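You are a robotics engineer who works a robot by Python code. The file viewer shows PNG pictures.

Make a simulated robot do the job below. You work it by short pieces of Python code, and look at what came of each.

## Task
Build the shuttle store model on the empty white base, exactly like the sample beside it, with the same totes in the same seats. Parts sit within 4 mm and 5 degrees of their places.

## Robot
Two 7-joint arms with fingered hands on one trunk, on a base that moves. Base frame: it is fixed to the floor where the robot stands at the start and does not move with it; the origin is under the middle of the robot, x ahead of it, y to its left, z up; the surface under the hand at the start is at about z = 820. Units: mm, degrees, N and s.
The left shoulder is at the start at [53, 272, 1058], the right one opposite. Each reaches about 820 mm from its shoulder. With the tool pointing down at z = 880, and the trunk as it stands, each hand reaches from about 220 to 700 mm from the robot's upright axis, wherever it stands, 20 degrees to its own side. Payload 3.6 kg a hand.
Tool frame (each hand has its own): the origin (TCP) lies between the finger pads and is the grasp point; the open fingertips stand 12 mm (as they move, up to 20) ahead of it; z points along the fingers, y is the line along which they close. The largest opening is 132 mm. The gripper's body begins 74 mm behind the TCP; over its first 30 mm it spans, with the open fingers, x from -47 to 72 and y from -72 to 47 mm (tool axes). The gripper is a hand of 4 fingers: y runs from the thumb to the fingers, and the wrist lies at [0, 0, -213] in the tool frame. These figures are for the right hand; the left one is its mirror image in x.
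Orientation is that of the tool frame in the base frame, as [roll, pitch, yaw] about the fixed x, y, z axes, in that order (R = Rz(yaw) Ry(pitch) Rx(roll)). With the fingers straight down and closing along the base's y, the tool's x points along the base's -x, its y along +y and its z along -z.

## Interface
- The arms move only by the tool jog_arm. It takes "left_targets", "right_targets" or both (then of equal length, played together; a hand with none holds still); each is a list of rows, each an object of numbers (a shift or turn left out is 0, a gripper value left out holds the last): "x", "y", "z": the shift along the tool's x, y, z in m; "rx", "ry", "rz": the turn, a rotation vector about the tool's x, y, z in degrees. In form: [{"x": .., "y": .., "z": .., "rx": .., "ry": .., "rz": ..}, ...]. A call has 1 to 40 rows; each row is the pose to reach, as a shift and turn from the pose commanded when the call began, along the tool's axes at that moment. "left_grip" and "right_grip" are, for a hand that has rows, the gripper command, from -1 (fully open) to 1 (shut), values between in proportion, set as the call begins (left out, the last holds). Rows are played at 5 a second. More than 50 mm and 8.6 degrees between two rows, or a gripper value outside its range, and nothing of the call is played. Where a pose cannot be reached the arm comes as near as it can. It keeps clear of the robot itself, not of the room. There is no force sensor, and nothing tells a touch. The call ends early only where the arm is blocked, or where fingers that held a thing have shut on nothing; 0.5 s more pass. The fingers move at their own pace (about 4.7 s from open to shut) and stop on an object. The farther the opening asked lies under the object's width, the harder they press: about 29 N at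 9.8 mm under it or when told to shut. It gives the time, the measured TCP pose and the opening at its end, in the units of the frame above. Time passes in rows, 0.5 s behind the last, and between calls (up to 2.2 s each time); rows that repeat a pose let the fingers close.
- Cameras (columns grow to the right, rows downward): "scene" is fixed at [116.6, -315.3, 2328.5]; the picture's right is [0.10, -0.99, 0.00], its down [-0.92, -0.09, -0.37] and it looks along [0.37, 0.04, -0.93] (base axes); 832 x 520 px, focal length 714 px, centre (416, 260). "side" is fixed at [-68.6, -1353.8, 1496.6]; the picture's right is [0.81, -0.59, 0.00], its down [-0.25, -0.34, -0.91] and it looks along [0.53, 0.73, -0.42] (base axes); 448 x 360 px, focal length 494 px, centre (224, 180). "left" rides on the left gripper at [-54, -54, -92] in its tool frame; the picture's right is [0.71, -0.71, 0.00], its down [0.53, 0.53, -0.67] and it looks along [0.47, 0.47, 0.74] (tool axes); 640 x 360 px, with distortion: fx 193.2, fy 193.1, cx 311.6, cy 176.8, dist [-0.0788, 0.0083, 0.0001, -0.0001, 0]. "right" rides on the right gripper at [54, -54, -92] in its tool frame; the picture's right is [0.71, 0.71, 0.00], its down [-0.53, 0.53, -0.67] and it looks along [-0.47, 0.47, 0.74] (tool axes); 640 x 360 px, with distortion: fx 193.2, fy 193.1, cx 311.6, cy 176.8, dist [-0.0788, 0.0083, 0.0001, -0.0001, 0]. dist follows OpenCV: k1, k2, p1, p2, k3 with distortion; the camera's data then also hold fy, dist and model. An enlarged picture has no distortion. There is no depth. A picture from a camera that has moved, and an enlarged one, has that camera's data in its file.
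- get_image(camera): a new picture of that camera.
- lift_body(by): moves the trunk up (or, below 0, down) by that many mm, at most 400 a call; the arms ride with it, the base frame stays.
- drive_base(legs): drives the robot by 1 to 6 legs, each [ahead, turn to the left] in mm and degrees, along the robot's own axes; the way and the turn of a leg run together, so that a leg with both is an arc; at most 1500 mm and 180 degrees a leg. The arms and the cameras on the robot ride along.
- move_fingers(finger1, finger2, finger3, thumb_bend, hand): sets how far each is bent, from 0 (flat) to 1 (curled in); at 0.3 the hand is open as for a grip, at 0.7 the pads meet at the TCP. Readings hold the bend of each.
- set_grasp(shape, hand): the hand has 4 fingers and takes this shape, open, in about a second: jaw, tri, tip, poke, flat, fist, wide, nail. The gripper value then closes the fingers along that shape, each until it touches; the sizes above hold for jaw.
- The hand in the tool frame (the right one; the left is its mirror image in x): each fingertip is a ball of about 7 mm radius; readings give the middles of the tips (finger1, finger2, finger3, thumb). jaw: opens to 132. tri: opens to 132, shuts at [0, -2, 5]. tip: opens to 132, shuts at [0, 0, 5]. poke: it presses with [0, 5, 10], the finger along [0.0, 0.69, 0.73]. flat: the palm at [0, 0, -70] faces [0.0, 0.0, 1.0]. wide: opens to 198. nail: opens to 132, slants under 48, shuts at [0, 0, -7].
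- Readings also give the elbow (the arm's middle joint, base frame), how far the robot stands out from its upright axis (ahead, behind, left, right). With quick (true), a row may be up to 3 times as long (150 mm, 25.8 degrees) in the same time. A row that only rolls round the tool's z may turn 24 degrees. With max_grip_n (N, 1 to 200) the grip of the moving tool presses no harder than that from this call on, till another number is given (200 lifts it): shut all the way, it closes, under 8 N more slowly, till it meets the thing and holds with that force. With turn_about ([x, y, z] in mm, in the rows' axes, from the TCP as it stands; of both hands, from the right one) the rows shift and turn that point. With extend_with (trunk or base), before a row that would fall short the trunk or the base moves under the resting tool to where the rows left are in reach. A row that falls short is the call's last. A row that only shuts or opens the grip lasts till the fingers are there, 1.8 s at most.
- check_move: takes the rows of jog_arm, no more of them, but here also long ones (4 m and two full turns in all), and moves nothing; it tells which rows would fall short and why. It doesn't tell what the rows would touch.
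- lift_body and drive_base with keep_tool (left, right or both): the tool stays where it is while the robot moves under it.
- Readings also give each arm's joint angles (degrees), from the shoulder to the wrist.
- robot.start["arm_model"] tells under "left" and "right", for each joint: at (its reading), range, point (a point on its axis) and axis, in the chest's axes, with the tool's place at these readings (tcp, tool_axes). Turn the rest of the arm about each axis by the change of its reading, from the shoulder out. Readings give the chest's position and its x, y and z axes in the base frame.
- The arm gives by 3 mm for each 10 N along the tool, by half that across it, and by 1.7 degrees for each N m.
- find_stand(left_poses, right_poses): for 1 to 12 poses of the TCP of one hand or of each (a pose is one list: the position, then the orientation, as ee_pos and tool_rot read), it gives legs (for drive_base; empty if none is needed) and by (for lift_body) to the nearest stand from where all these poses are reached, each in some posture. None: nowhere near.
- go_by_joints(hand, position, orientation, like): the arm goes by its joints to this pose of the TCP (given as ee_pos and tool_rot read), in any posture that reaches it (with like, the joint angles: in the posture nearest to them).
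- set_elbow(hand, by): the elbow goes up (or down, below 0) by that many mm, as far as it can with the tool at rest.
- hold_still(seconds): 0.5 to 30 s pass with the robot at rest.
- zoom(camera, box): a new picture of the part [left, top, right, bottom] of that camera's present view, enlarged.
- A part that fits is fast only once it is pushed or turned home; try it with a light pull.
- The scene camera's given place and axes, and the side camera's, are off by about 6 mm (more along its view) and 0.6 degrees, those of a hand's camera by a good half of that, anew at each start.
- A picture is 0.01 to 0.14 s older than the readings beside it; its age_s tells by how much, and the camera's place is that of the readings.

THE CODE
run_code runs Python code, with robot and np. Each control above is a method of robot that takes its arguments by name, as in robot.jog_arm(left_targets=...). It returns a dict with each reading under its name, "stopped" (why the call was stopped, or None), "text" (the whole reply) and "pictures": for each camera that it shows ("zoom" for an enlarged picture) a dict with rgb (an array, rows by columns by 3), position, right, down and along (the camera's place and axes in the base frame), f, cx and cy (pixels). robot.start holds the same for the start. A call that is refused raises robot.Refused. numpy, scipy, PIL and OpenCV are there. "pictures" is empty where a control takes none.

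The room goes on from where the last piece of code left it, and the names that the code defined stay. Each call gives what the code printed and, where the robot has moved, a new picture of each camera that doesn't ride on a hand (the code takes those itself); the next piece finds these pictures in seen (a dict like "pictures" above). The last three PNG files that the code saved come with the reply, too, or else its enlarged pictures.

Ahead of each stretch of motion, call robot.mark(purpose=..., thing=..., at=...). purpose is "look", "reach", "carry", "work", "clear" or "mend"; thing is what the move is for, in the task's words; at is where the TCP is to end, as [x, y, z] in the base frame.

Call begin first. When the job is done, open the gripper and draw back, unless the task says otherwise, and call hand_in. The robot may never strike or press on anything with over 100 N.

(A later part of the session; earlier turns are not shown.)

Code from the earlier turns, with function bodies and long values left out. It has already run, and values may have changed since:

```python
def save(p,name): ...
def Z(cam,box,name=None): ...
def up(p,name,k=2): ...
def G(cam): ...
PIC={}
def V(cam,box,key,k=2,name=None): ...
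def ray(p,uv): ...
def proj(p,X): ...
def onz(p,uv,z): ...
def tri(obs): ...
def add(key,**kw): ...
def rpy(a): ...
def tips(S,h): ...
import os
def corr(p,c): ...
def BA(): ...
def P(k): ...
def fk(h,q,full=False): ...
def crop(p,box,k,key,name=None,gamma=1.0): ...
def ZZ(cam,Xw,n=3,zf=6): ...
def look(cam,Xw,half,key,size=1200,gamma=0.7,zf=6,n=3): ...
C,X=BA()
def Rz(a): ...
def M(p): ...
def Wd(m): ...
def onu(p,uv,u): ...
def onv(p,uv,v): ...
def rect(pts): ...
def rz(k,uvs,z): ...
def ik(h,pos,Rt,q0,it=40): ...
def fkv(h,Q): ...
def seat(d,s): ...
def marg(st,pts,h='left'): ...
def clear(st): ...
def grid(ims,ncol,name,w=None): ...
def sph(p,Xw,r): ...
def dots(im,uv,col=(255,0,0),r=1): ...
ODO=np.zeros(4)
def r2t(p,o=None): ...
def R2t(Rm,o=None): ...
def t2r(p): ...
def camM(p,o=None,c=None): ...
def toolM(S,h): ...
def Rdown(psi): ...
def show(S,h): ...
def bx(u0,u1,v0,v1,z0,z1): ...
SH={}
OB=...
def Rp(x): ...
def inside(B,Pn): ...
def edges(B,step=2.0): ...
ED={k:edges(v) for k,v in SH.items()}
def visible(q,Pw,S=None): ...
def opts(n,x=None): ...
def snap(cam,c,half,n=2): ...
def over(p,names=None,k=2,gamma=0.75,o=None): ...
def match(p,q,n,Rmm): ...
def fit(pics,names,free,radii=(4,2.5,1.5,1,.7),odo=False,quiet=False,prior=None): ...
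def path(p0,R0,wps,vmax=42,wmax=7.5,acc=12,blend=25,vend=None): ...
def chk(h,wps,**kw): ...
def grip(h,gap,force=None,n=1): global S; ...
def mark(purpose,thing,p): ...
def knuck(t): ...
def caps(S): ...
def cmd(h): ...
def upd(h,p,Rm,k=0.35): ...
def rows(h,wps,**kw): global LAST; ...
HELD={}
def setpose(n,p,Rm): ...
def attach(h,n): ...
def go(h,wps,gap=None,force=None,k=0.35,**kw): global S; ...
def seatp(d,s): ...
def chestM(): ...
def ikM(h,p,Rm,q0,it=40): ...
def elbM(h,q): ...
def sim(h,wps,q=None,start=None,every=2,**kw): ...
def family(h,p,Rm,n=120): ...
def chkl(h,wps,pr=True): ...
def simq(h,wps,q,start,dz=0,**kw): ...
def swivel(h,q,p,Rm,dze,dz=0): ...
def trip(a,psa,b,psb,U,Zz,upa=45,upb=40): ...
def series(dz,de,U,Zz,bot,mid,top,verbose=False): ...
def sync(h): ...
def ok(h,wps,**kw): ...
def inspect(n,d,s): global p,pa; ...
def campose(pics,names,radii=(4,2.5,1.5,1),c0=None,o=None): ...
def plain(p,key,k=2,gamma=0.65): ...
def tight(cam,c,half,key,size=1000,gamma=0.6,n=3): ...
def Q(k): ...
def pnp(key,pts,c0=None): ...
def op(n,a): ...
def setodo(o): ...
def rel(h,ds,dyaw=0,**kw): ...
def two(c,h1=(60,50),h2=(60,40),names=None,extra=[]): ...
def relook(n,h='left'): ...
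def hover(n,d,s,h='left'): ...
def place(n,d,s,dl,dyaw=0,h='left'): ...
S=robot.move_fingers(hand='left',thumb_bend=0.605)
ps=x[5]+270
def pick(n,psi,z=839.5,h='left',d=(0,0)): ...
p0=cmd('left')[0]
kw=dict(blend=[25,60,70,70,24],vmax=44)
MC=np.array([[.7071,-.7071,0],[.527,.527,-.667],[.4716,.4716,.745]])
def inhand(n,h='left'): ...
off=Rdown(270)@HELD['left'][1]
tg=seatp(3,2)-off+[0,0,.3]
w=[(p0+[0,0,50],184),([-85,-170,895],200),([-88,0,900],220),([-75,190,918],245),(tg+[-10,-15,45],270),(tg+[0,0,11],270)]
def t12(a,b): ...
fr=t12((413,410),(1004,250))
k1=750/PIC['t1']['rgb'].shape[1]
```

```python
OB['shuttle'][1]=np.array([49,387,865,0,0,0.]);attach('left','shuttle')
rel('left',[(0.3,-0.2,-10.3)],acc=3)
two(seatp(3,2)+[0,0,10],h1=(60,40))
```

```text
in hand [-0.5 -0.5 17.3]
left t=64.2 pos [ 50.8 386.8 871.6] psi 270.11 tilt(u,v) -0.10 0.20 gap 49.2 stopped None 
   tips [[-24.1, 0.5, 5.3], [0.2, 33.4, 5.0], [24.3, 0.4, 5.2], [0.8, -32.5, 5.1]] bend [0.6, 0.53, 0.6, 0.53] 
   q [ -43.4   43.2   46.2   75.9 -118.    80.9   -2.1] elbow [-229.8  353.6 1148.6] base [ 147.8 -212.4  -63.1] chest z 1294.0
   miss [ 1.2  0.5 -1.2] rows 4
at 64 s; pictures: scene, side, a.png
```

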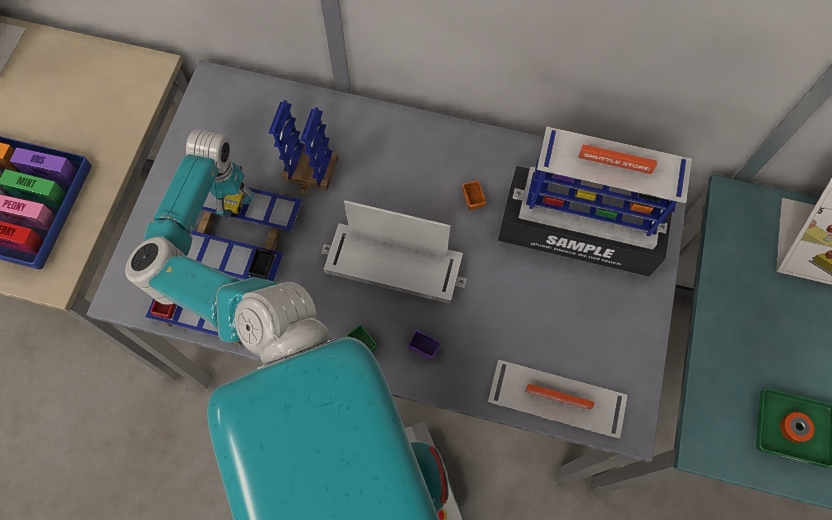

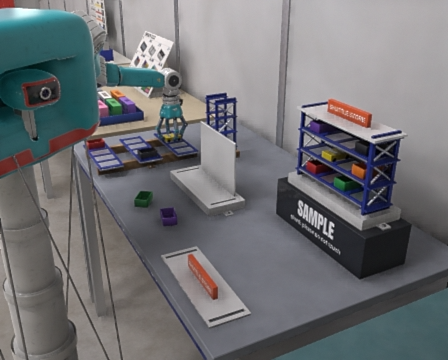

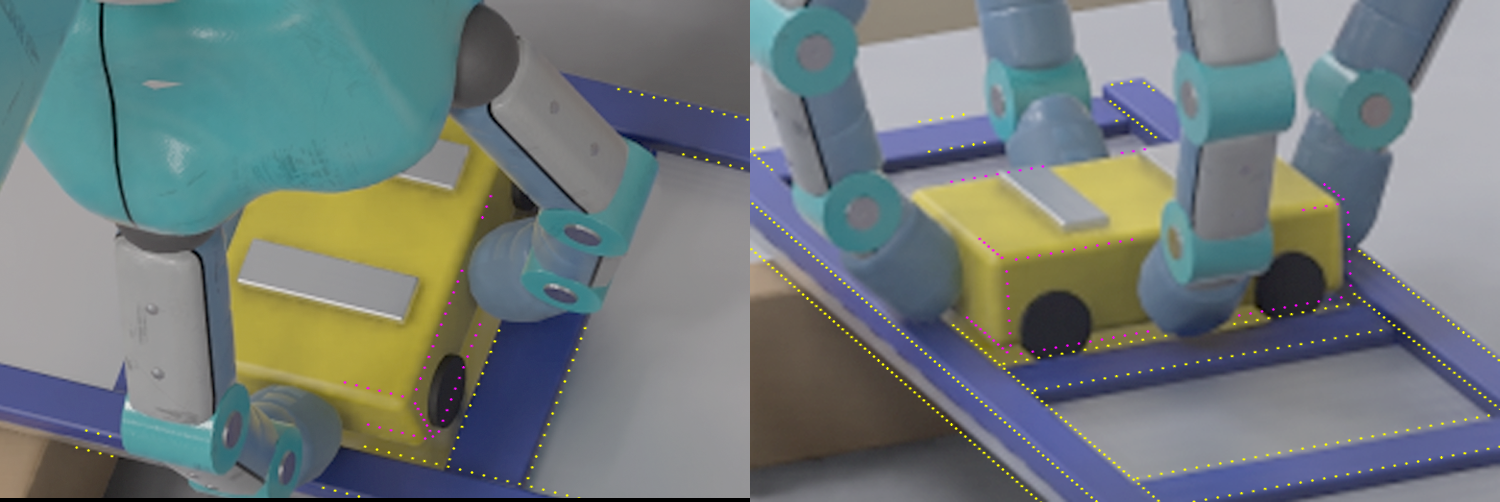

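```python
t12((410,405),(997,260))
mark('clear','shuttle',cmd('left')[0]+[0,0,40])
grip('left',74);HELD.pop('left');OB['shuttle'][1]=np.array([*seatp(3,2)+[0,0,.3],0,0,0.])
x=OB['orange'][1];fit([snap('scene',x[:3],70)],'orange',(0,1,5),radii=(2,1.2,.7));x=OB['orange'][1]
p0=cmd('left')[0];ps=x[5]+180
mark('reach','orange tote',[x[0],x[1],839.5])
w=[(p0+[0,0,45],268),([20,205,1045],245),([90,30,1065],228),([195,-125,1045],ps),([x[0],x[1],940],ps),([x[0],x[1],866],ps)]
kw=dict(blend=[20,60,80,70,30],vmax=44)
ok('left',w,**kw);q=sim('left',w,every=3,**kw)
```

```text
(array([ 20.8, 368. , 873. ]), [0.1, 0.1])
left t=65.7 pos [ 50.4 387.1 870.5] psi 270.01 tilt(u,v) -0.40 0.40 gap 74.7 stopped None 
   tips [[-43.8, -0.9, 4.9], [0.5, 44.7, 4.2], [44.7, -0.2, 6.0], [-0.4, -44.0, 4.6]] bend [0.48, 0.47, 0.48, 0.47] 
   q [ -43.3   43.2   46.1   75.8 -118.    80.9   -2.2] elbow [-227.6  349.2 1146.5] base [ 147.8 -212.4  -63.1] chest z 1294.0
fit ['orange'] [212.11, -136.56, 819.3, 0.0, 0.0, 28.22] change [-0.29, -0.1, 0.0, 0.0, 0.0, -0.84] n 156 med 0.11
1 [ 50. 386. 879.] True [ -44.   43.   47.   77. -118.   82.   -2.] [-231.  355. 1149.]
4 [ 43. 347. 945.] True [ -50.   44.   51.   94. -114.   89.    3.] [-245.  371. 1175.]
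7 [  27.  243. 1018.] True [ -52.   49.   53.  116. -108.   99.   13.] [-228.  375. 1195.]
10 [  50.  130. 1054.] True [ -39.   63.   44.  120. -103.  103.   22.] [-139.  342. 1208.]
13 [ 103.   15. 1061.] True [-11.  79.  15. 108. -99.  97.  21.] [ -43.  263. 1241.]
16 [ 172.  -91. 1049.] True [  28.   72.  -16.   84. -106.   99.    4.] [  10.  146. 1225.]
19 [ 209. -134.  959.] True [  37.   59.  -26.   60. -115.   89.  -10.] [   9.   74. 1188.]
22 [ 212. -137.  873.] True [  38.   50.  -29.   44. -119.   78.  -18.] [  -6.   40. 1158.]
23 [ 212. -137.  866.] True [  38.   49.  -29.   43. -119.   77.  -18.] [  -7.   36. 1156.]
at 66 s; pictures: scene, side, 423_zoom.png, 424_zoom.png
```

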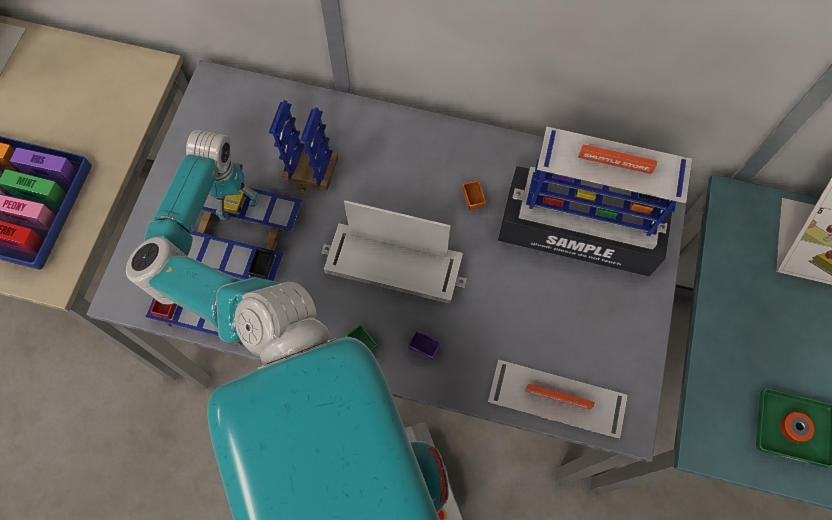

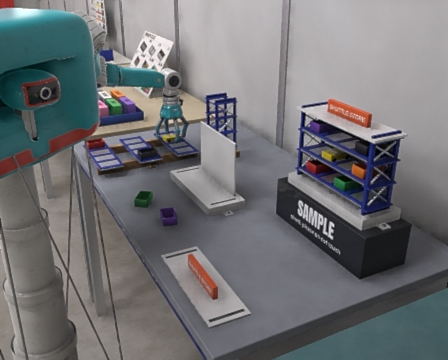

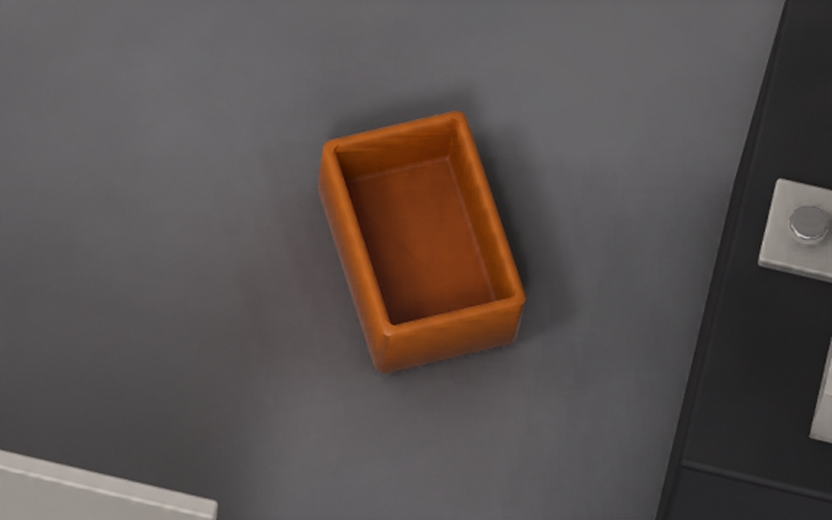

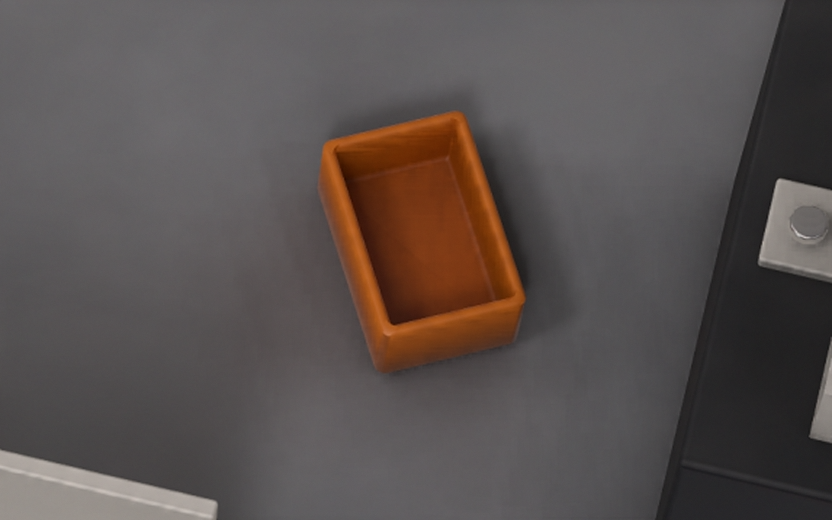

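```python
go('left',w,k=.6,**kw)
def relook(n,h='left',cams=('scene','side')):
    x=OB[n][1]; ps_=[snap(c,x[:3]+[0,0,10],70) for c in cams]
    fit(ps_,n,(0,1,5),radii=(2,1.2,.7))
    p=snap(h,x[:3]+[0,0,20],70); o=fit([p],[n],(0,1,2),odo=True,radii=(3,2,1.2,.7))
    grid([over(p,k=1.1),over(ps_[0],k=.76)],2,'a.png'); return o
o=relook('orange',cams=('scene',))
```

```text
left t=70.8 pos [ 212.7 -138.5  861.9] psi 208.21 tilt(u,v) -0.09 -0.05 gap 74.3 stopped None 
   tips [[-43.8, -0.9, 4.9], [-0.7, 43.6, 5.9], [44.2, 0.0, 5.2], [-0.4, -44.0, 4.6]] bend [0.48, 0.48, 0.48, 0.47] 
   q [  39.2   49.7  -32.    42.2 -116.7   76.5  -17.9] elbow [  -7.6   33.9 1160.9] base [ 147.8 -212.4  -63.1] chest z 1294.3
   miss [ 0.5 -1.9 -4.1] rows 23
fit ['orange'] [211.15, -136.67, 819.3, 0.0, 0.0, 28.8] change [-0.97, -0.11, 0.0, 0.0, 0.0, 0.58] n 91 med 0.07
fit odo ['orange'] [-3.83, 9.24, 0.11, 0.38] change [-0.83, 0.84, -0.49, 0.0] n 133 med 0.13
at 71 s; pictures: scene, side, a.png
```

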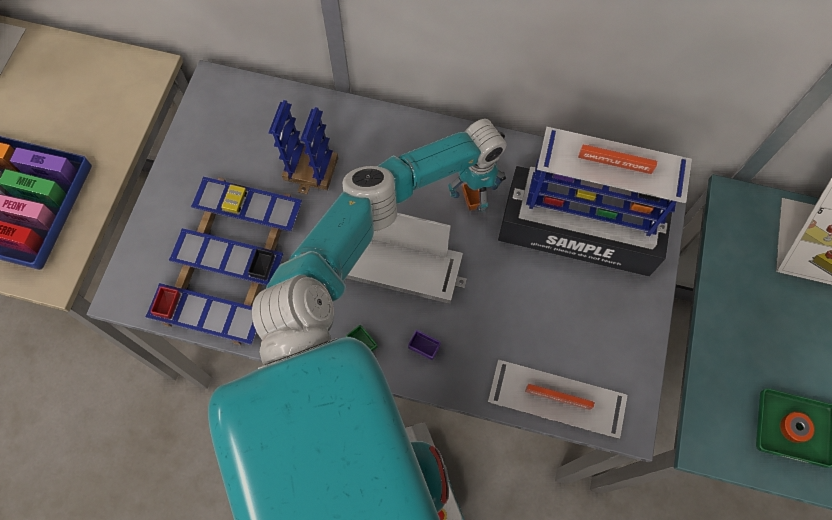

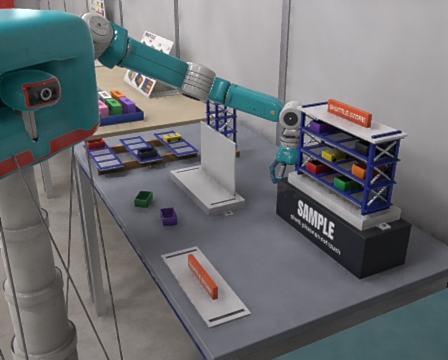

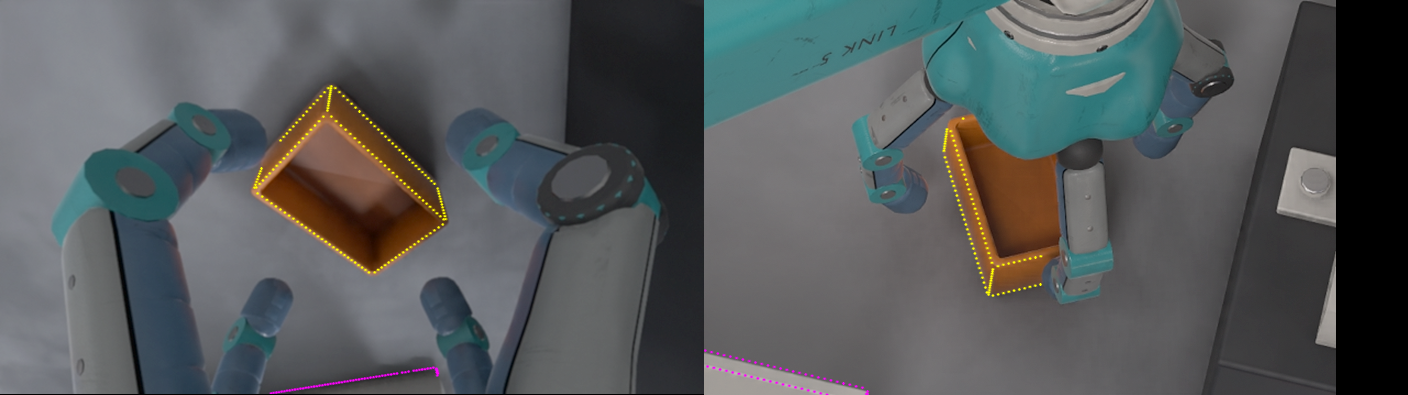

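```python
OB['orange'][1][0]=212
upd('left',*cmd('left'),k=.7)
pick('orange',208.8)
p0=cmd('left')[0]
off=Rdown(180)@HELD['left'][1]; tg=seatp(3,4)-off+[0,0,.3]
w=[(p0+[0,0,100],208),([180,-110,1050],205),([80,50,1070],194),([42,240,1050],182),(tg+[0,0,80],180),(tg+[0,0,11],180)]
kw=dict(blend=[40,70,70,60,40],vmax=44)
mark('carry','orange tote',tg)
ok('left',w,**kw);go('left',w,k=.6,**kw)
def hover(n,d,s,h='left'):
    c=OB[n][1][:3]+[0,0,10]
    print('by reading: minus seat',OB[n][1][:3]-seatp(d,s),'yaw %.1f'%((OB[n][1][5]-OB['D%d'%d][1][5]+90)%180-90),'seat',seatp(d,s))
    two(c,h1=(60,42))
hover('orange',3,4)
```

```text
left t=72.1 pos [ 211.3 -136.2  842. ] psi 208.91 tilt(u,v) -0.05 0.09 gap 74.3 stopped None 
   tips [[-43.8, -0.9, 4.9], [-0.7, 43.6, 5.9], [44.2, 0.0, 5.2], [-0.4, -44.0, 4.6]] bend [0.48, 0.48, 0.48, 0.47] 
   q [  39.7   47.3  -32.6   36.7 -116.8   73.3  -20.2] elbow [ -13.3   21.9 1154. ] base [ 147.8 -212.4  -63.1] chest z 1294.3
   miss [-0.7  0.4  2.5] rows 4
left t=74.2 pos [ 211.2 -136.1  841.8] psi 208.91 tilt(u,v) -0.05 0.09 gap 44.7 stopped None 
   tips [[-33.7, 0.2, 5.4], [0.2, 21.3, 3.6], [33.6, -0.3, 4.3], [0.4, -26.6, 5.6]] bend [0.53, 0.62, 0.54, 0.57] 
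   q [  39.6   47.3  -32.6   36.8 -116.8   73.3  -20.1] elbow [  -9.8   25.4 1149.1] base [ 147.8 -212.4  -63.1] chest z 1294.3
in hand [-0.1 -2.6 22.5]
left t=79.1 pos [ 50.5 278.2 888.9] psi 179.91 tilt(u,v) 0.20 0.20 gap 44.6 stopped None 
   tips [[-33.7, 0.2, 5.4], [-0.1, 21.0, 5.2], [33.6, -0.3, 4.3], [0.4, -26.6, 5.6]] bend [0.53, 0.61, 0.54, 0.57] 
   q [ -46.4   47.8   35.9   96.  -116.2   80.3  -68. ] elbow [-219.1  361.8 1164.8] base [ 147.8 -212.4  -63.1] chest z 1292.8
   miss [1.5 1.  1.3] rows 22
by reading: minus seat [ 1.4  1.1 12.6] yaw -0.2 seat [ 49.1 274.5 853.8]
at 79 s; pictures: scene, side, a.png
```

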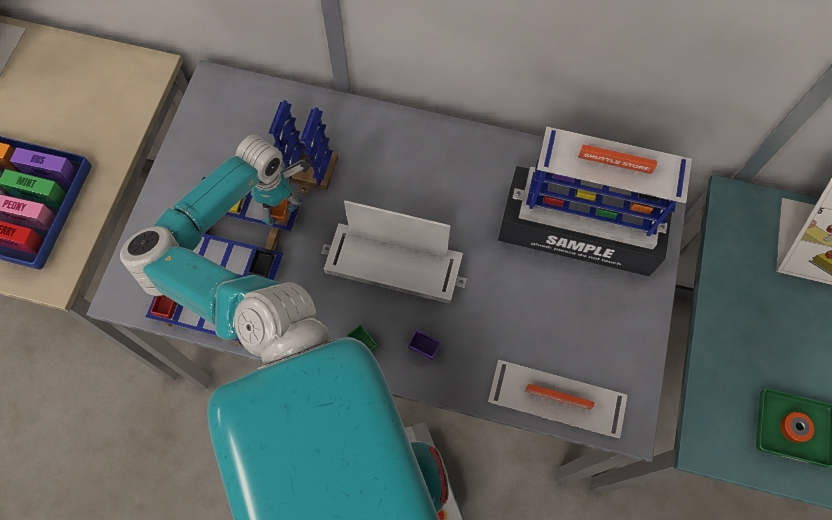

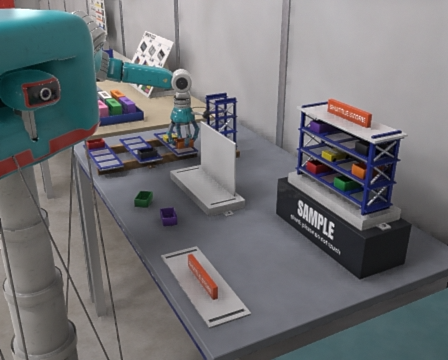

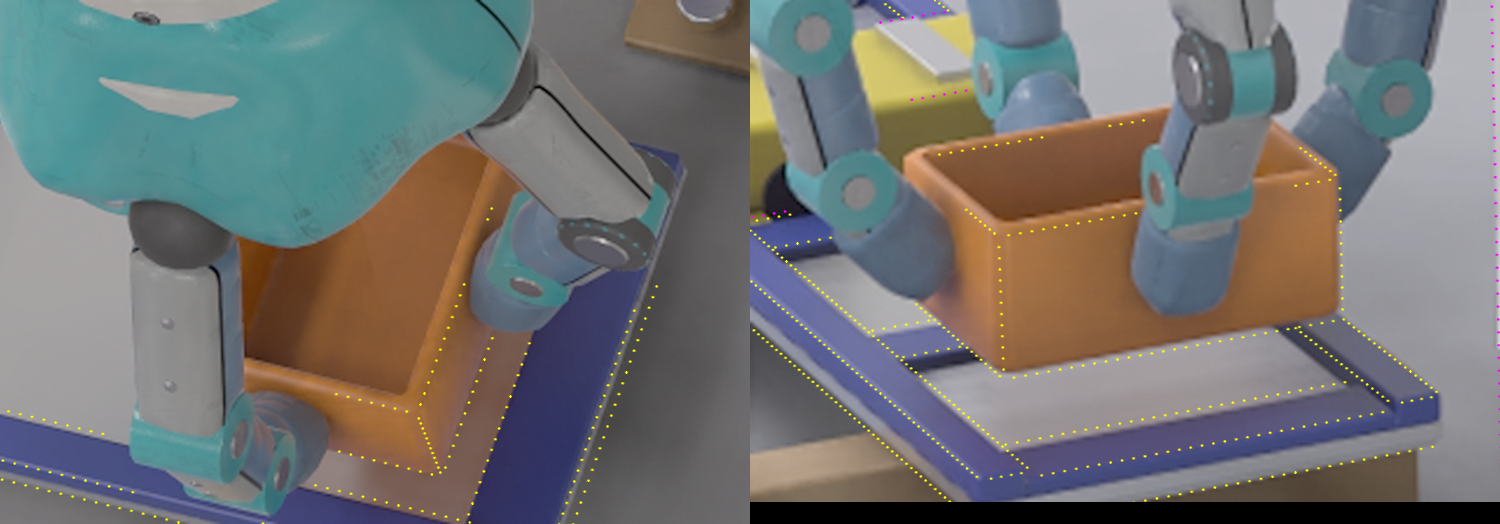

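```python
t12((415,413),(998,230));t12((438,477),(1002,374))
rel('left',[(-1.1,-0.8,-12.5)],acc=3)
two(seatp(3,4)+[0,0,10],h1=(60,40))
```

```text
(array([ 21.1, 256.4, 891.5]), [0.1, 0.1])
(array([ 20.9, 256.9, 867.2]), [0.2, 0.2])
left t=80.6 pos [ 48.3 278.8 875.4] psi 179.91 tilt(u,v) 0.20 0.10 gap 44.6 stopped None 
   tips [[-33.7, 0.2, 5.4], [-0.1, 21.0, 5.2], [33.6, -0.3, 4.3], [0.4, -26.6, 5.6]] bend [0.53, 0.61, 0.54, 0.57] 
   q [ -45.6   47.2   34.3   95.  -117.2   78.9  -68.2] elbow [-220.7  360.  1163. ] base [ 147.8 -212.4  -63.1] chest z 1292.8
   miss [-0.5  1.9 -0.5] rows 5
at 81 s; pictures: scene, side, a.png
```

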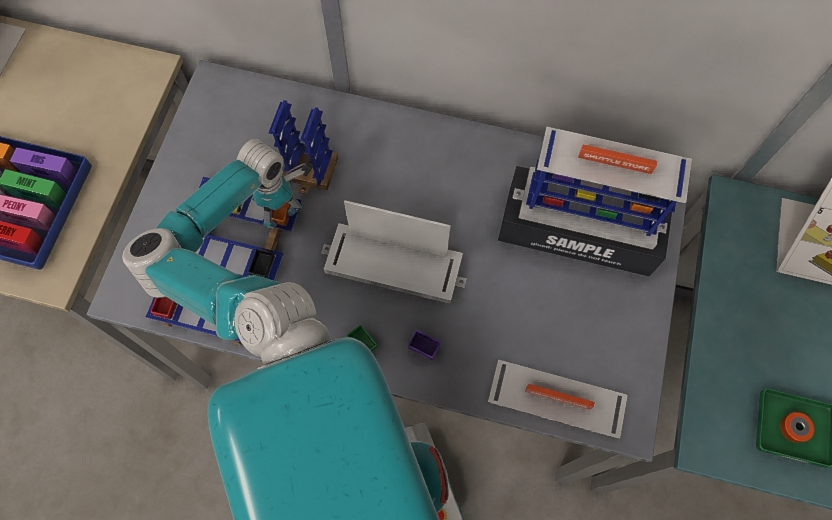

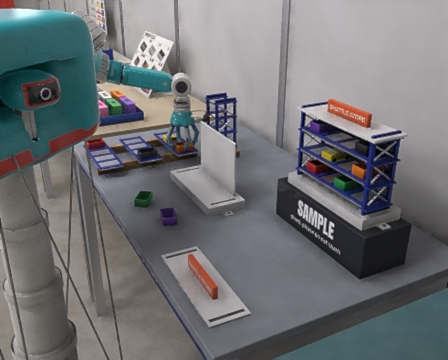

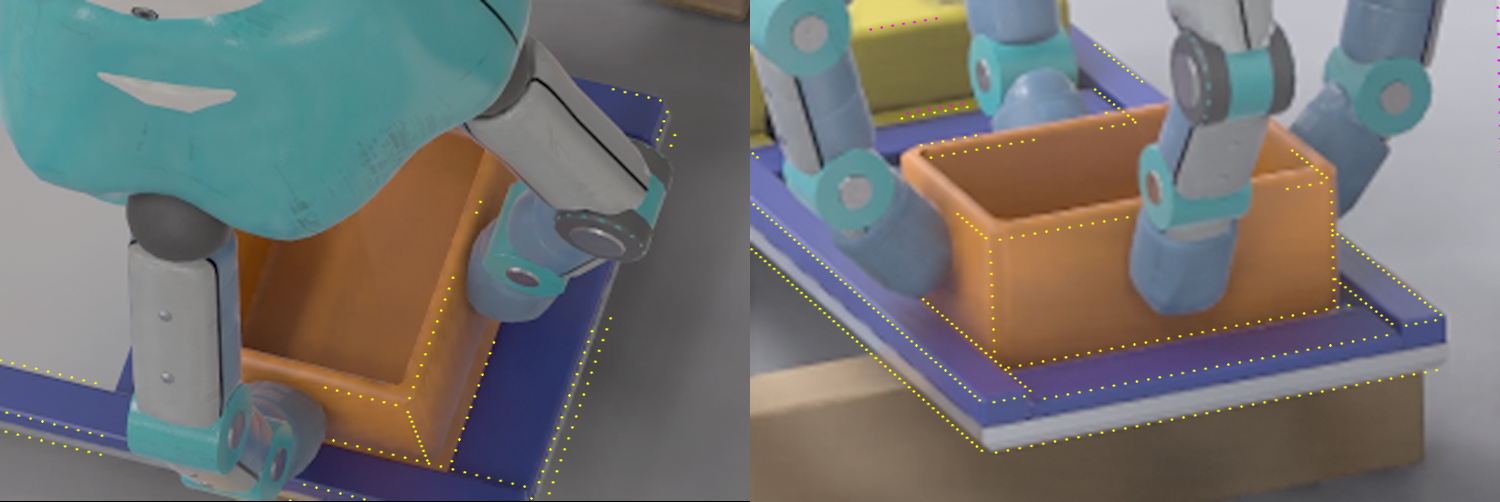

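```python
t12((409,404),(994,228))
mark('clear','orange tote',cmd('left')[0]+[0,0,40])
grip('left',72);HELD.pop('left');OB['orange'][1]=np.array([*seatp(3,4)+[0,0,.3],0,0,0.])
a=snap('scene',[190,260,930],110);b=snap('side',[190,260,930],110)
for n in('F1','F2'): fit([a,b],n,range(6),radii=(1.5,1,.7))
p0=cmd('left')[0]
x=OB['F2'][1];Rg=Rp(x)@Rdown(180);g=op('F2',(0,0,201+7+5));print(g)
w=[(p0+[0,0,110],180),([75,262,1065],180),(g+[0,0,42],Rg),(g+[0,0,20],Rg)]
kw=dict(blend=[40,45,18],vmax=40)
ok('left',w,**kw);q=sim('left',w,every=3,**kw)
w2=[(g+[0,0,45],Rg),([135,90,1085],180),([105,-165,1085],180),([0,-165,1085],180),([0,-125,1075],180),([0,-125,1036],180),([0,-125,1075],180),([100,100,1075],180),([190,295,1075],180),([190,295,1036],180),([190,295,1085],180),([150,175,1085],180),([0,170,1085],180),([0,125,1075],180),([0,125,1036],180)]
chkl('left',w+w2);q=sim('left',w2,q=q,start=(g,Rg),every=4)
two(seatp(3,4)+[0,0,10],h1=(60,40))
```

```text
(array([ 19.1, 256. , 879.4]), [0.3, 0.3])
left t=81.8 pos [ 48.2 278.8 875.5] psi 179.91 tilt(u,v) 0.20 0.20 gap 71.6 stopped None 
   tips [[-42.5, 0.2, 5.5], [-1.2, 42.0, 4.7], [43.2, 0.6, 5.9], [0.2, -41.7, 5.2]] bend [0.48, 0.49, 0.48, 0.49] 
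   q [ -45.6   47.2   34.3   95.  -117.2   78.9  -68.2] elbow [-220.7  360.  1163. ] base [ 147.8 -212.4  -63.1] chest z 1292.8
fit ['F1'] [189.55, 289.41, 822.38, -1.52, -0.11, -0.17] change [0.01, -0.1, 0.0, -0.03, -0.01, 0.0] n 1075 med 0.13
fit ['F2'] [189.6, 219.38, 822.26, -1.55, -0.12, -0.2] change [0.01, -0.07, 0.01, -0.02, -0.01, 0.03] n 1506 med 0.14
[ 189.2  225.2 1035.2]
1 [ 49. 278. 882.] True [ -46.   47.   35.   96. -117.   79.  -68.] [-221.  358. 1162.]
4 [ 49. 277. 967.] True [ -53.   51.   46.  104. -109.   88.  -65.] [-222.  376. 1202.]
7 [  90.  257. 1062.] True [ -53.   62.   56.  101. -100.   97.  -61.] [-175.  370. 1242.]
10 [ 184.  227. 1073.] True [-37.  77.  43.  78. -97.  94. -67.] [ -92.  320. 1264.]
12 [ 189.  225. 1055.] True [-35.  77.  39.  76. -97.  92. -67.] [ -88.  316. 1258.]
every row is in reach
1 [ 189.  225. 1043.] True [-34.  76.  37.  76. -98.  91. -67.] [ -88.  315. 1253.]
5 [ 154.  136. 1083.] True [-34.  80.  38.  93. -95.  95. -48.] [ -79.  309. 1270.]
9 [ 121.  -27. 1085.] True [  6.  92.  -7. 102. -88.  88. -22.] [ -15.  228. 1305.]
13 [  76. -165. 1085.] True [  38.   71.  -26.  101. -100.  103.   -6.] [  20.  113. 1240.]
17 [   0. -125. 1049.] True [  25.   75.  -23.  121. -100.   97.    7.] [   7.  163. 1232.]
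21 [  57.    3. 1075.] True [-31.  97.  23. 117. -86.  80. -15.] [ -46.  269. 1338.]
25 [ 126.  156. 1075.] True [-45.  78.  45. 100. -94.  93. -47.] [-104.  332. 1277.]
29 [ 190.  295. 1060.] True [-42.  78.  43.  67. -95.  90. -78.] [ -98.  327. 1275.]
33 [ 160.  205. 1085.] True [-45.  79.  46.  87. -94.  93. -59.] [-101.  330. 1283.]
37 [  15.  170. 1085.] True [-57.  62.  59. 126. -95.  98. -38.] [-184.  377. 1258.]
41 [   0.  125. 1036.] True [ -53.   66.   44.  130. -101.   91.  -28.] [-162.  365. 1249.]
at 82 s; pictures: scene, side, a.png
```

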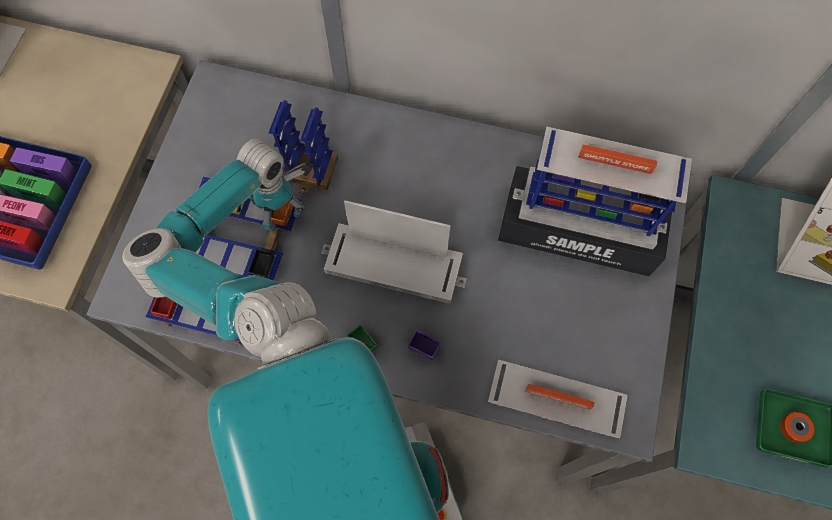

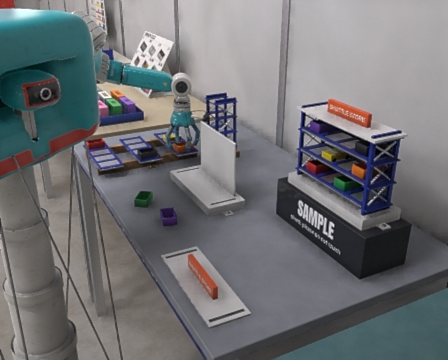

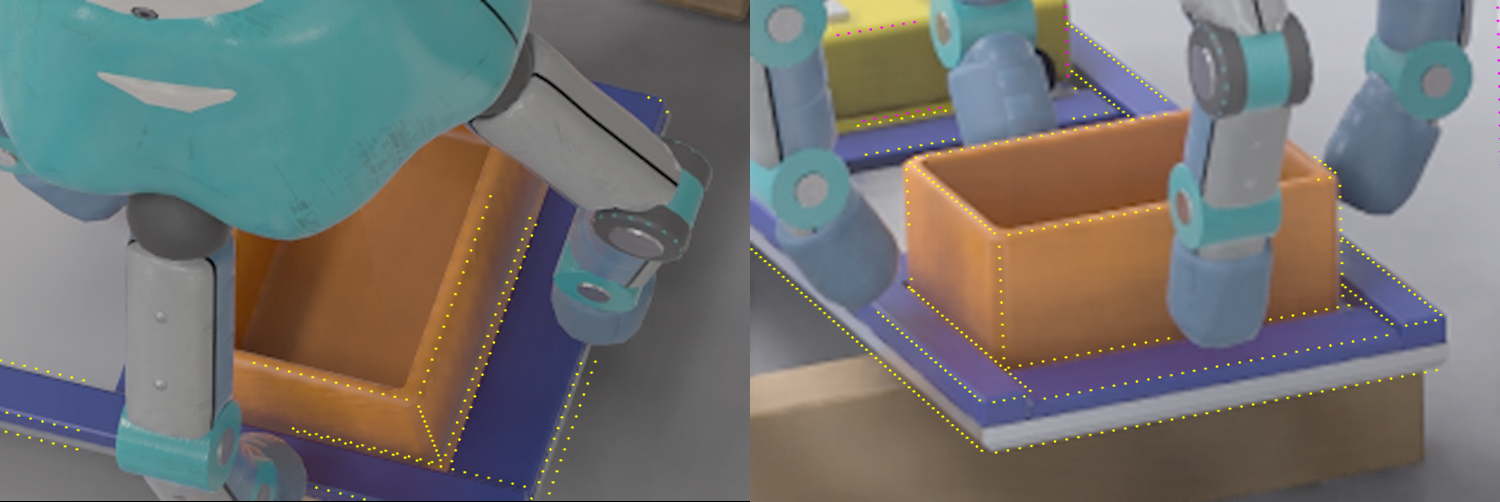

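```python
mark('reach','right end frame',g)
go('left',w,gap=93,k=.6,**kw)
def tipview(h,c=None,half=(75,50),names=None,hand=True):
    p,Rm=toolM(S,h); c=p-[0,0,8] if c is None else c; ims=[]
    for cam,key in(('scene','t1'),('side','t2'))+(((h,'t3'),) if hand else ()):
        a=tight(cam,c,half,key,size=800);os.remove(key+'.png');k=750/a['rgb'].shape[1];im=over(a,names,k=k,gamma=1)
        for t in np.array(S[h+'_fingertips']): dots(im,sph(camM(a),p+Rm@t,7.)[::2]*k,(255,0,0),.9)
        ims.append(im)
    grid(ims,2,'a.png')
p=snap('left',g-[0,0,30],90); o=fit([p],['F1','F2'],(0,1,2),odo=True,radii=(3,2,1.2,.7))
tipview('left')
```

```text
left t=84.7 pos [ 188.5  224.1 1057.6] psi 179.91 tilt(u,v) -1.30 -0.10 gap 90.7 stopped None 
   tips [[-53.5, 0.4, 4.9], [0.6, 53.3, 5.0], [53.5, -0.5, 5.9], [-0.2, -53.8, 4.9]] bend [0.42, 0.42, 0.42, 0.43] 
   q [-35.6  77.2  38.8  76.9 -97.2  92.1 -66.7] elbow [ -89.4  319.2 1261.7] base [ 147.8 -212.4  -63.1] chest z 1294.3
   miss [-0.7 -1.   2.4] rows 12
fit odo ['F1', 'F2'] [-4.28, 8.52, -1.58, 0.38] change [-1.28, 0.12, -2.18, 0.0] n 1304 med 0.25
at 85 s; pictures: scene, side, a.png
```

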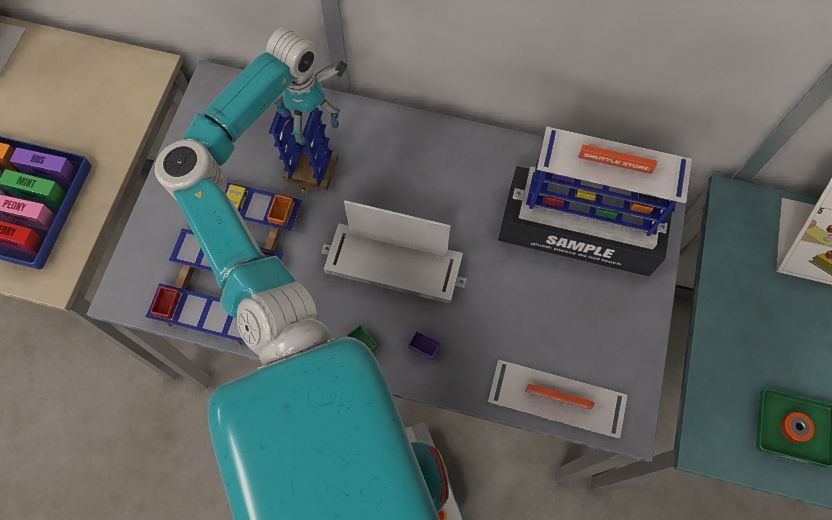

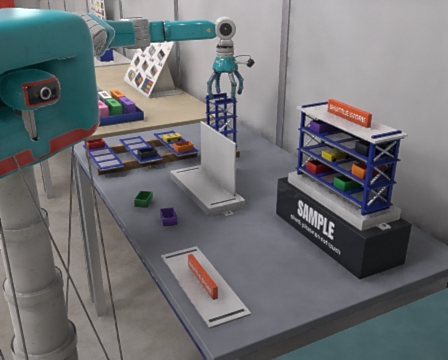

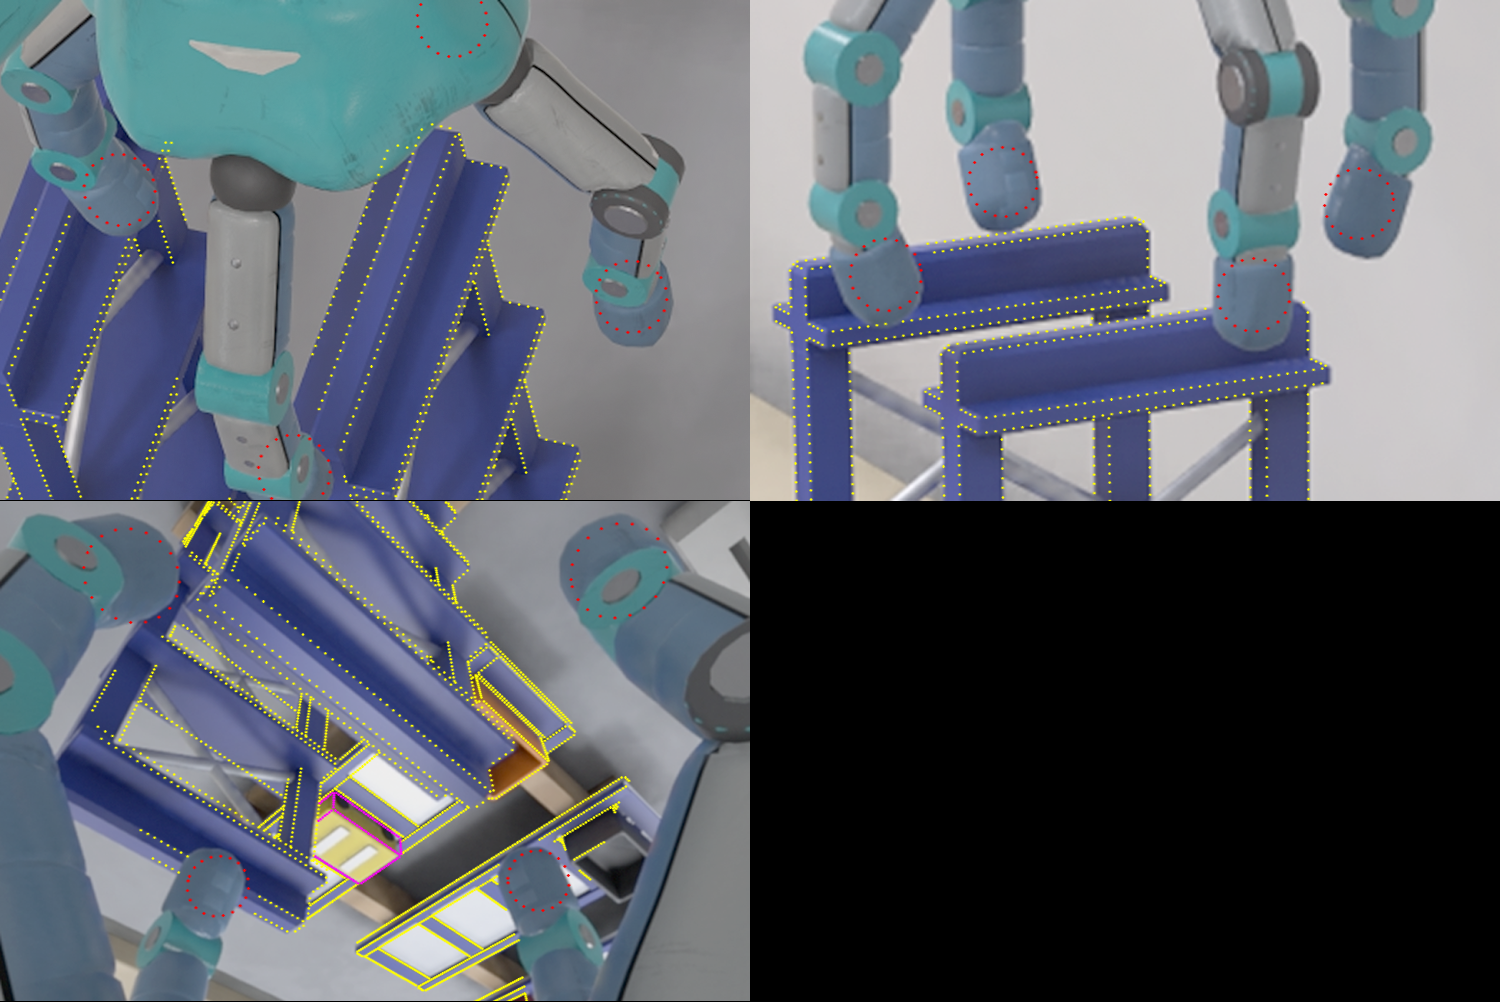

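```python
rel('left',[(1.4,1.0,-20)],acc=5)
p=snap('left',g-[0,0,30],90); o=fit([p],['F1','F2'],(0,1,2),odo=True,radii=(3,2,1.2,.7));print(toolM(S,'left')[0]+(o-ODO)[:3]-g)
tipview('left',hand=False)
```

```text
left t=85.7 pos [ 190.6  225.6 1036. ] psi 179.91 tilt(u,v) -1.40 -0.10 gap 90.7 stopped None 
   tips [[-53.5, 0.4, 4.9], [0.6, 53.3, 5.0], [53.5, -0.5, 5.9], [-0.2, -53.8, 4.9]] bend [0.42, 0.42, 0.42, 0.43] 
   q [-33.8  76.4  35.4  75.5 -97.9  89.7 -67.6] elbow [ -86.3  318.6 1251.7] base [ 147.8 -212.4  -63.1] chest z 1294.3
   miss [ 0.4  0.  -0.6] rows 4
fit odo ['F1', 'F2'] [-3.74, 8.62, -2.52, 0.38] change [-0.74, 0.22, -3.12, 0.0] n 1150 med 0.27
[ 0.7  0.6 -2.3]
at 86 s; pictures: scene, side, a.png
```

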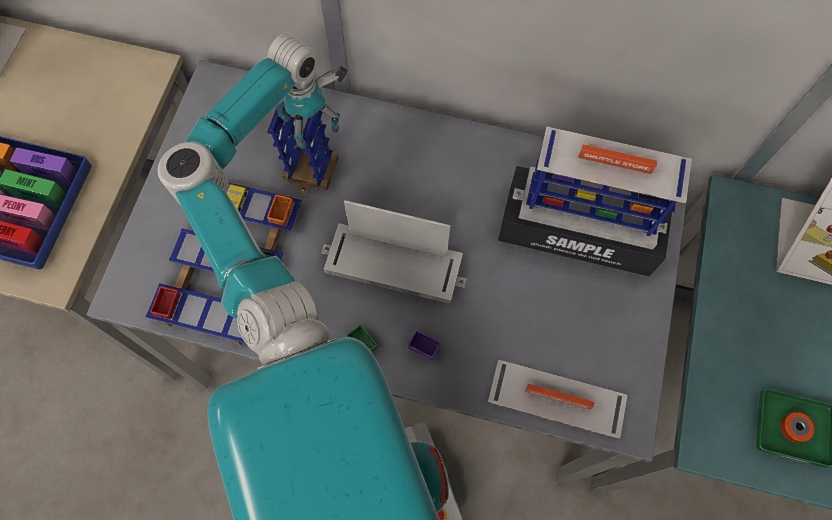

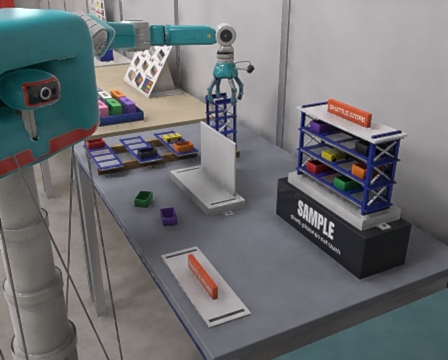

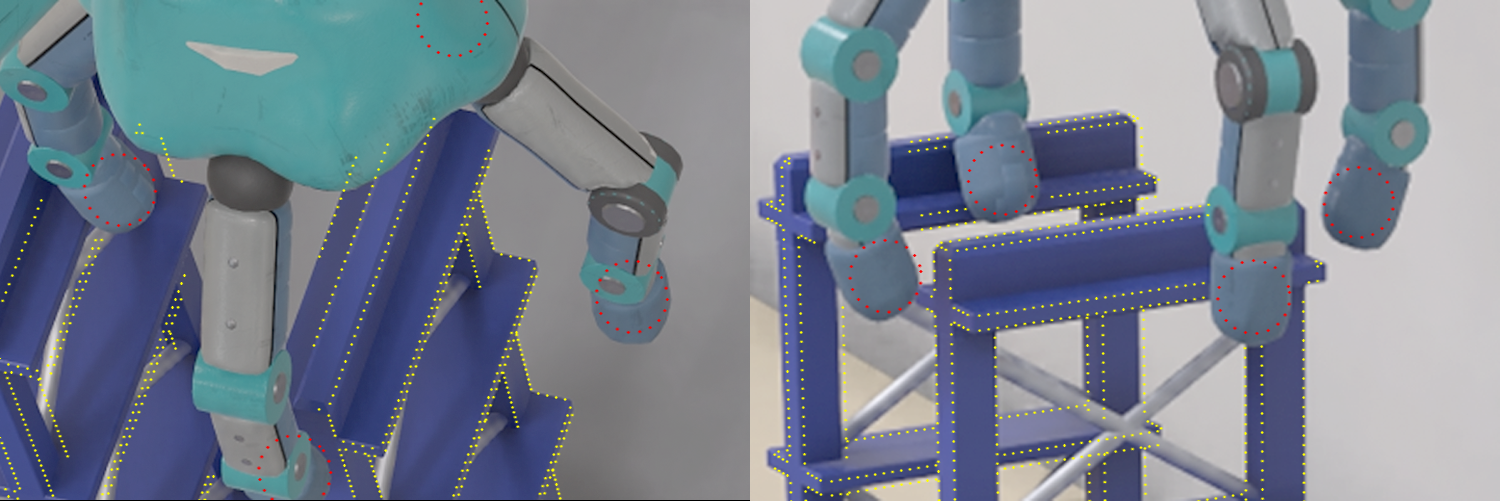

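```python
grip('left',0,force=24,n=6)
a=snap('scene',[190,260,930],110);b=snap('side',[190,260,930],110)
for n in('F1','F2'): fit([a,b],n,range(6),radii=(2,1.5,1,.7))
tipview('left')
```

```text
left t=91.9 pos [ 190.5  226.4 1038.5] psi 179.91 tilt(u,v) -1.30 -0.10 gap 37.6 stopped None 
   tips [[-39.0, -0.4, 4.7], [-0.2, -6.4, -0.5], [40.0, -0.1, 5.2], [0.1, -19.0, 3.3]] bend [0.5, 0.77, 0.5, 0.6] 
   q [-33.9  76.5  35.6  75.5 -97.9  89.9 -67.5] elbow [ -86.3  318.6 1251.7] base [ 147.8 -212.4  -63.1] chest z 1294.3
fit ['F1'] [189.44, 289.15, 822.46, -2.4, -0.11, -0.29] change [-0.11, -0.26, 0.08, -0.88, -0.01, -0.11] n 1108 med 0.16
fit ['F2'] [190.16, 218.19, 821.87, -1.54, 0.02, -1.84] change [0.56, -1.19, -0.39, 0.01, 0.13, -1.64] n 745 med 0.28
at 92 s; pictures: scene, side, a.png
```

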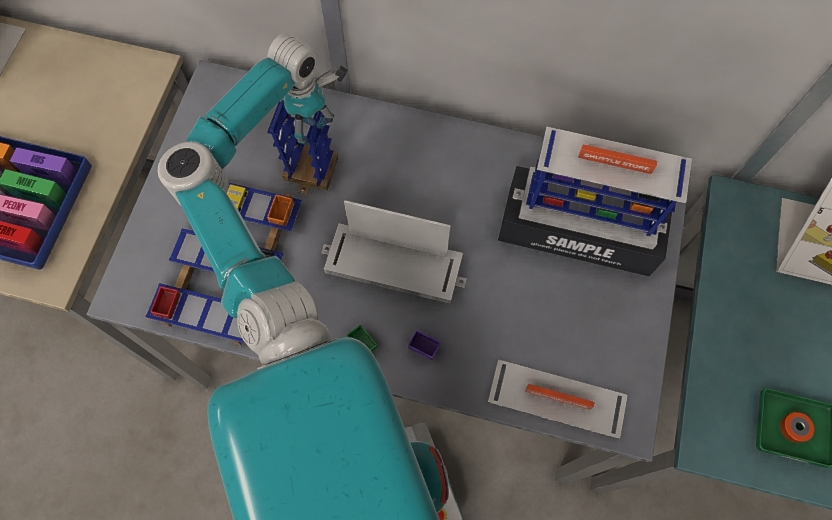

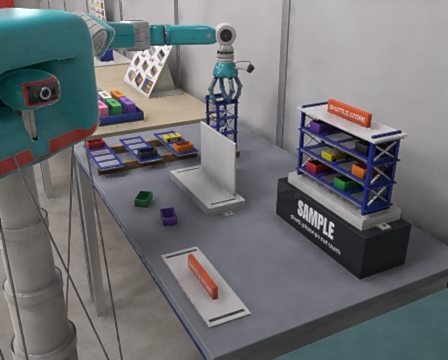

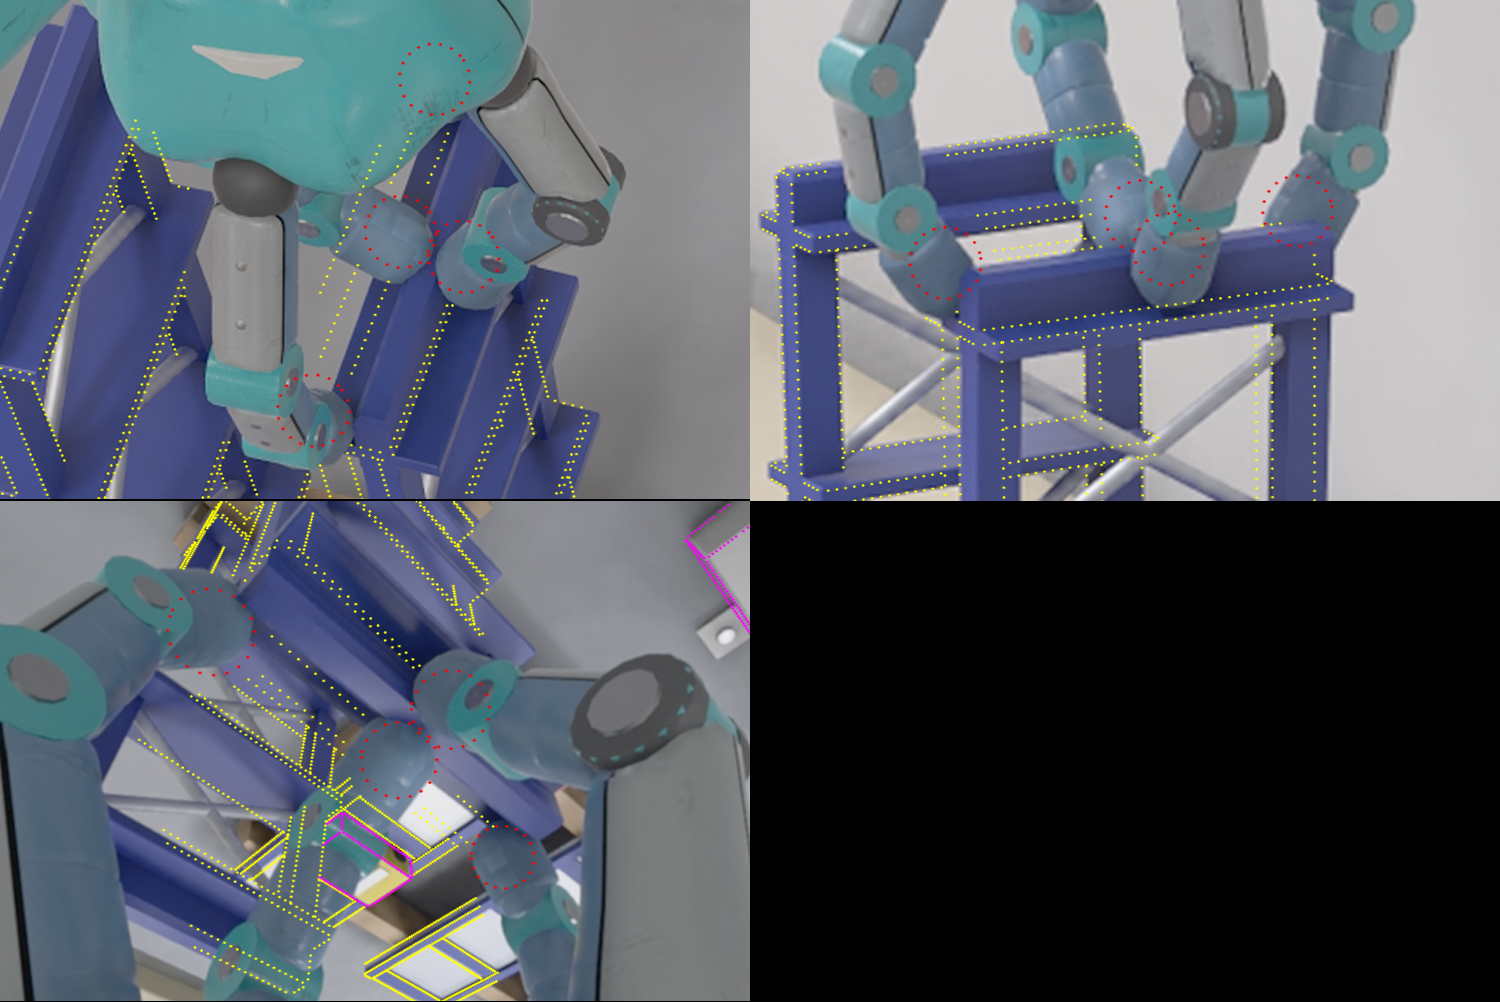

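```python
mark('mend','right end frame',g-[0,0,8.5])
def fing(h,a,b):
    global S
    S=robot.move_fingers(hand=h,finger1=a,finger3=a,finger2=b,thumb_bend=b);show(S,h)
fing('left',0.425,0.52)
def fitframe(n,pics,leans=np.arange(-3,3.1,0.75)):
    best=[];x0=OB[n][1].copy()
    for l in leans:
        OB[n][1]=x0.copy();OB[n][1][3]=l
        x=fit(pics,n,range(6),radii=(2,1.2,.7),quiet=True)
        sc=0
        for p in pics:
            m=match(p,camM(p),n,.6)
            if m is not None: sc+=(m[4]*(np.abs(((proj(camM(p),opts(n)[0][m[0]])-m[1])*m[2]).sum(1)/m[3])<.3)).sum()
        best.append((sc,x))
    best.sort(key=lambda t:-t[0]);OB[n][1]=best[0][1];print(n,[(round(s),np.round(x,2).tolist()) for s,x in best[:2]])
a=snap('scene',[190,260,930],110);b=snap('side',[190,260,930],110)
OB['F2'][1]=np.array([189.6,219.4,822.3,0,0,0]);fitframe('F2',[a,b]);fitframe('F1',[a,b],(-2.4,-1.5))
tipview('left',hand=False)
```

```text
left t=93.2 pos [ 190.8  226.4 1035.8] psi 179.91 tilt(u,v) -1.30 -0.10 gap 49.4 stopped None 
   tips [[-53.5, -0.9, 4.6], [-0.1, 15.7, 3.2], [52.9, 0.3, 4.7], [-0.3, -35.9, 4.9]] bend [0.42, 0.66, 0.42, 0.52] 
   q [-33.9  76.4  35.5  75.5 -97.9  89.8 -67.6] elbow [ -86.3  318.6 1251.7] base [ 147.8 -212.4  -63.1] chest z 1294.3
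F2 [(832, [189.53, 219.22, 822.47, -2.07, -0.06, -0.29]), (830, [189.56, 219.22, 822.44, -2.07, -0.08, -0.28])]
F1 [(625, [189.47, 289.14, 822.44, -2.45, -0.1, -0.23]), (567, [189.22, 289.15, 822.64, -2.14, -0.14, -0.54])]
at 93 s; pictures: scene, side, a.png
```

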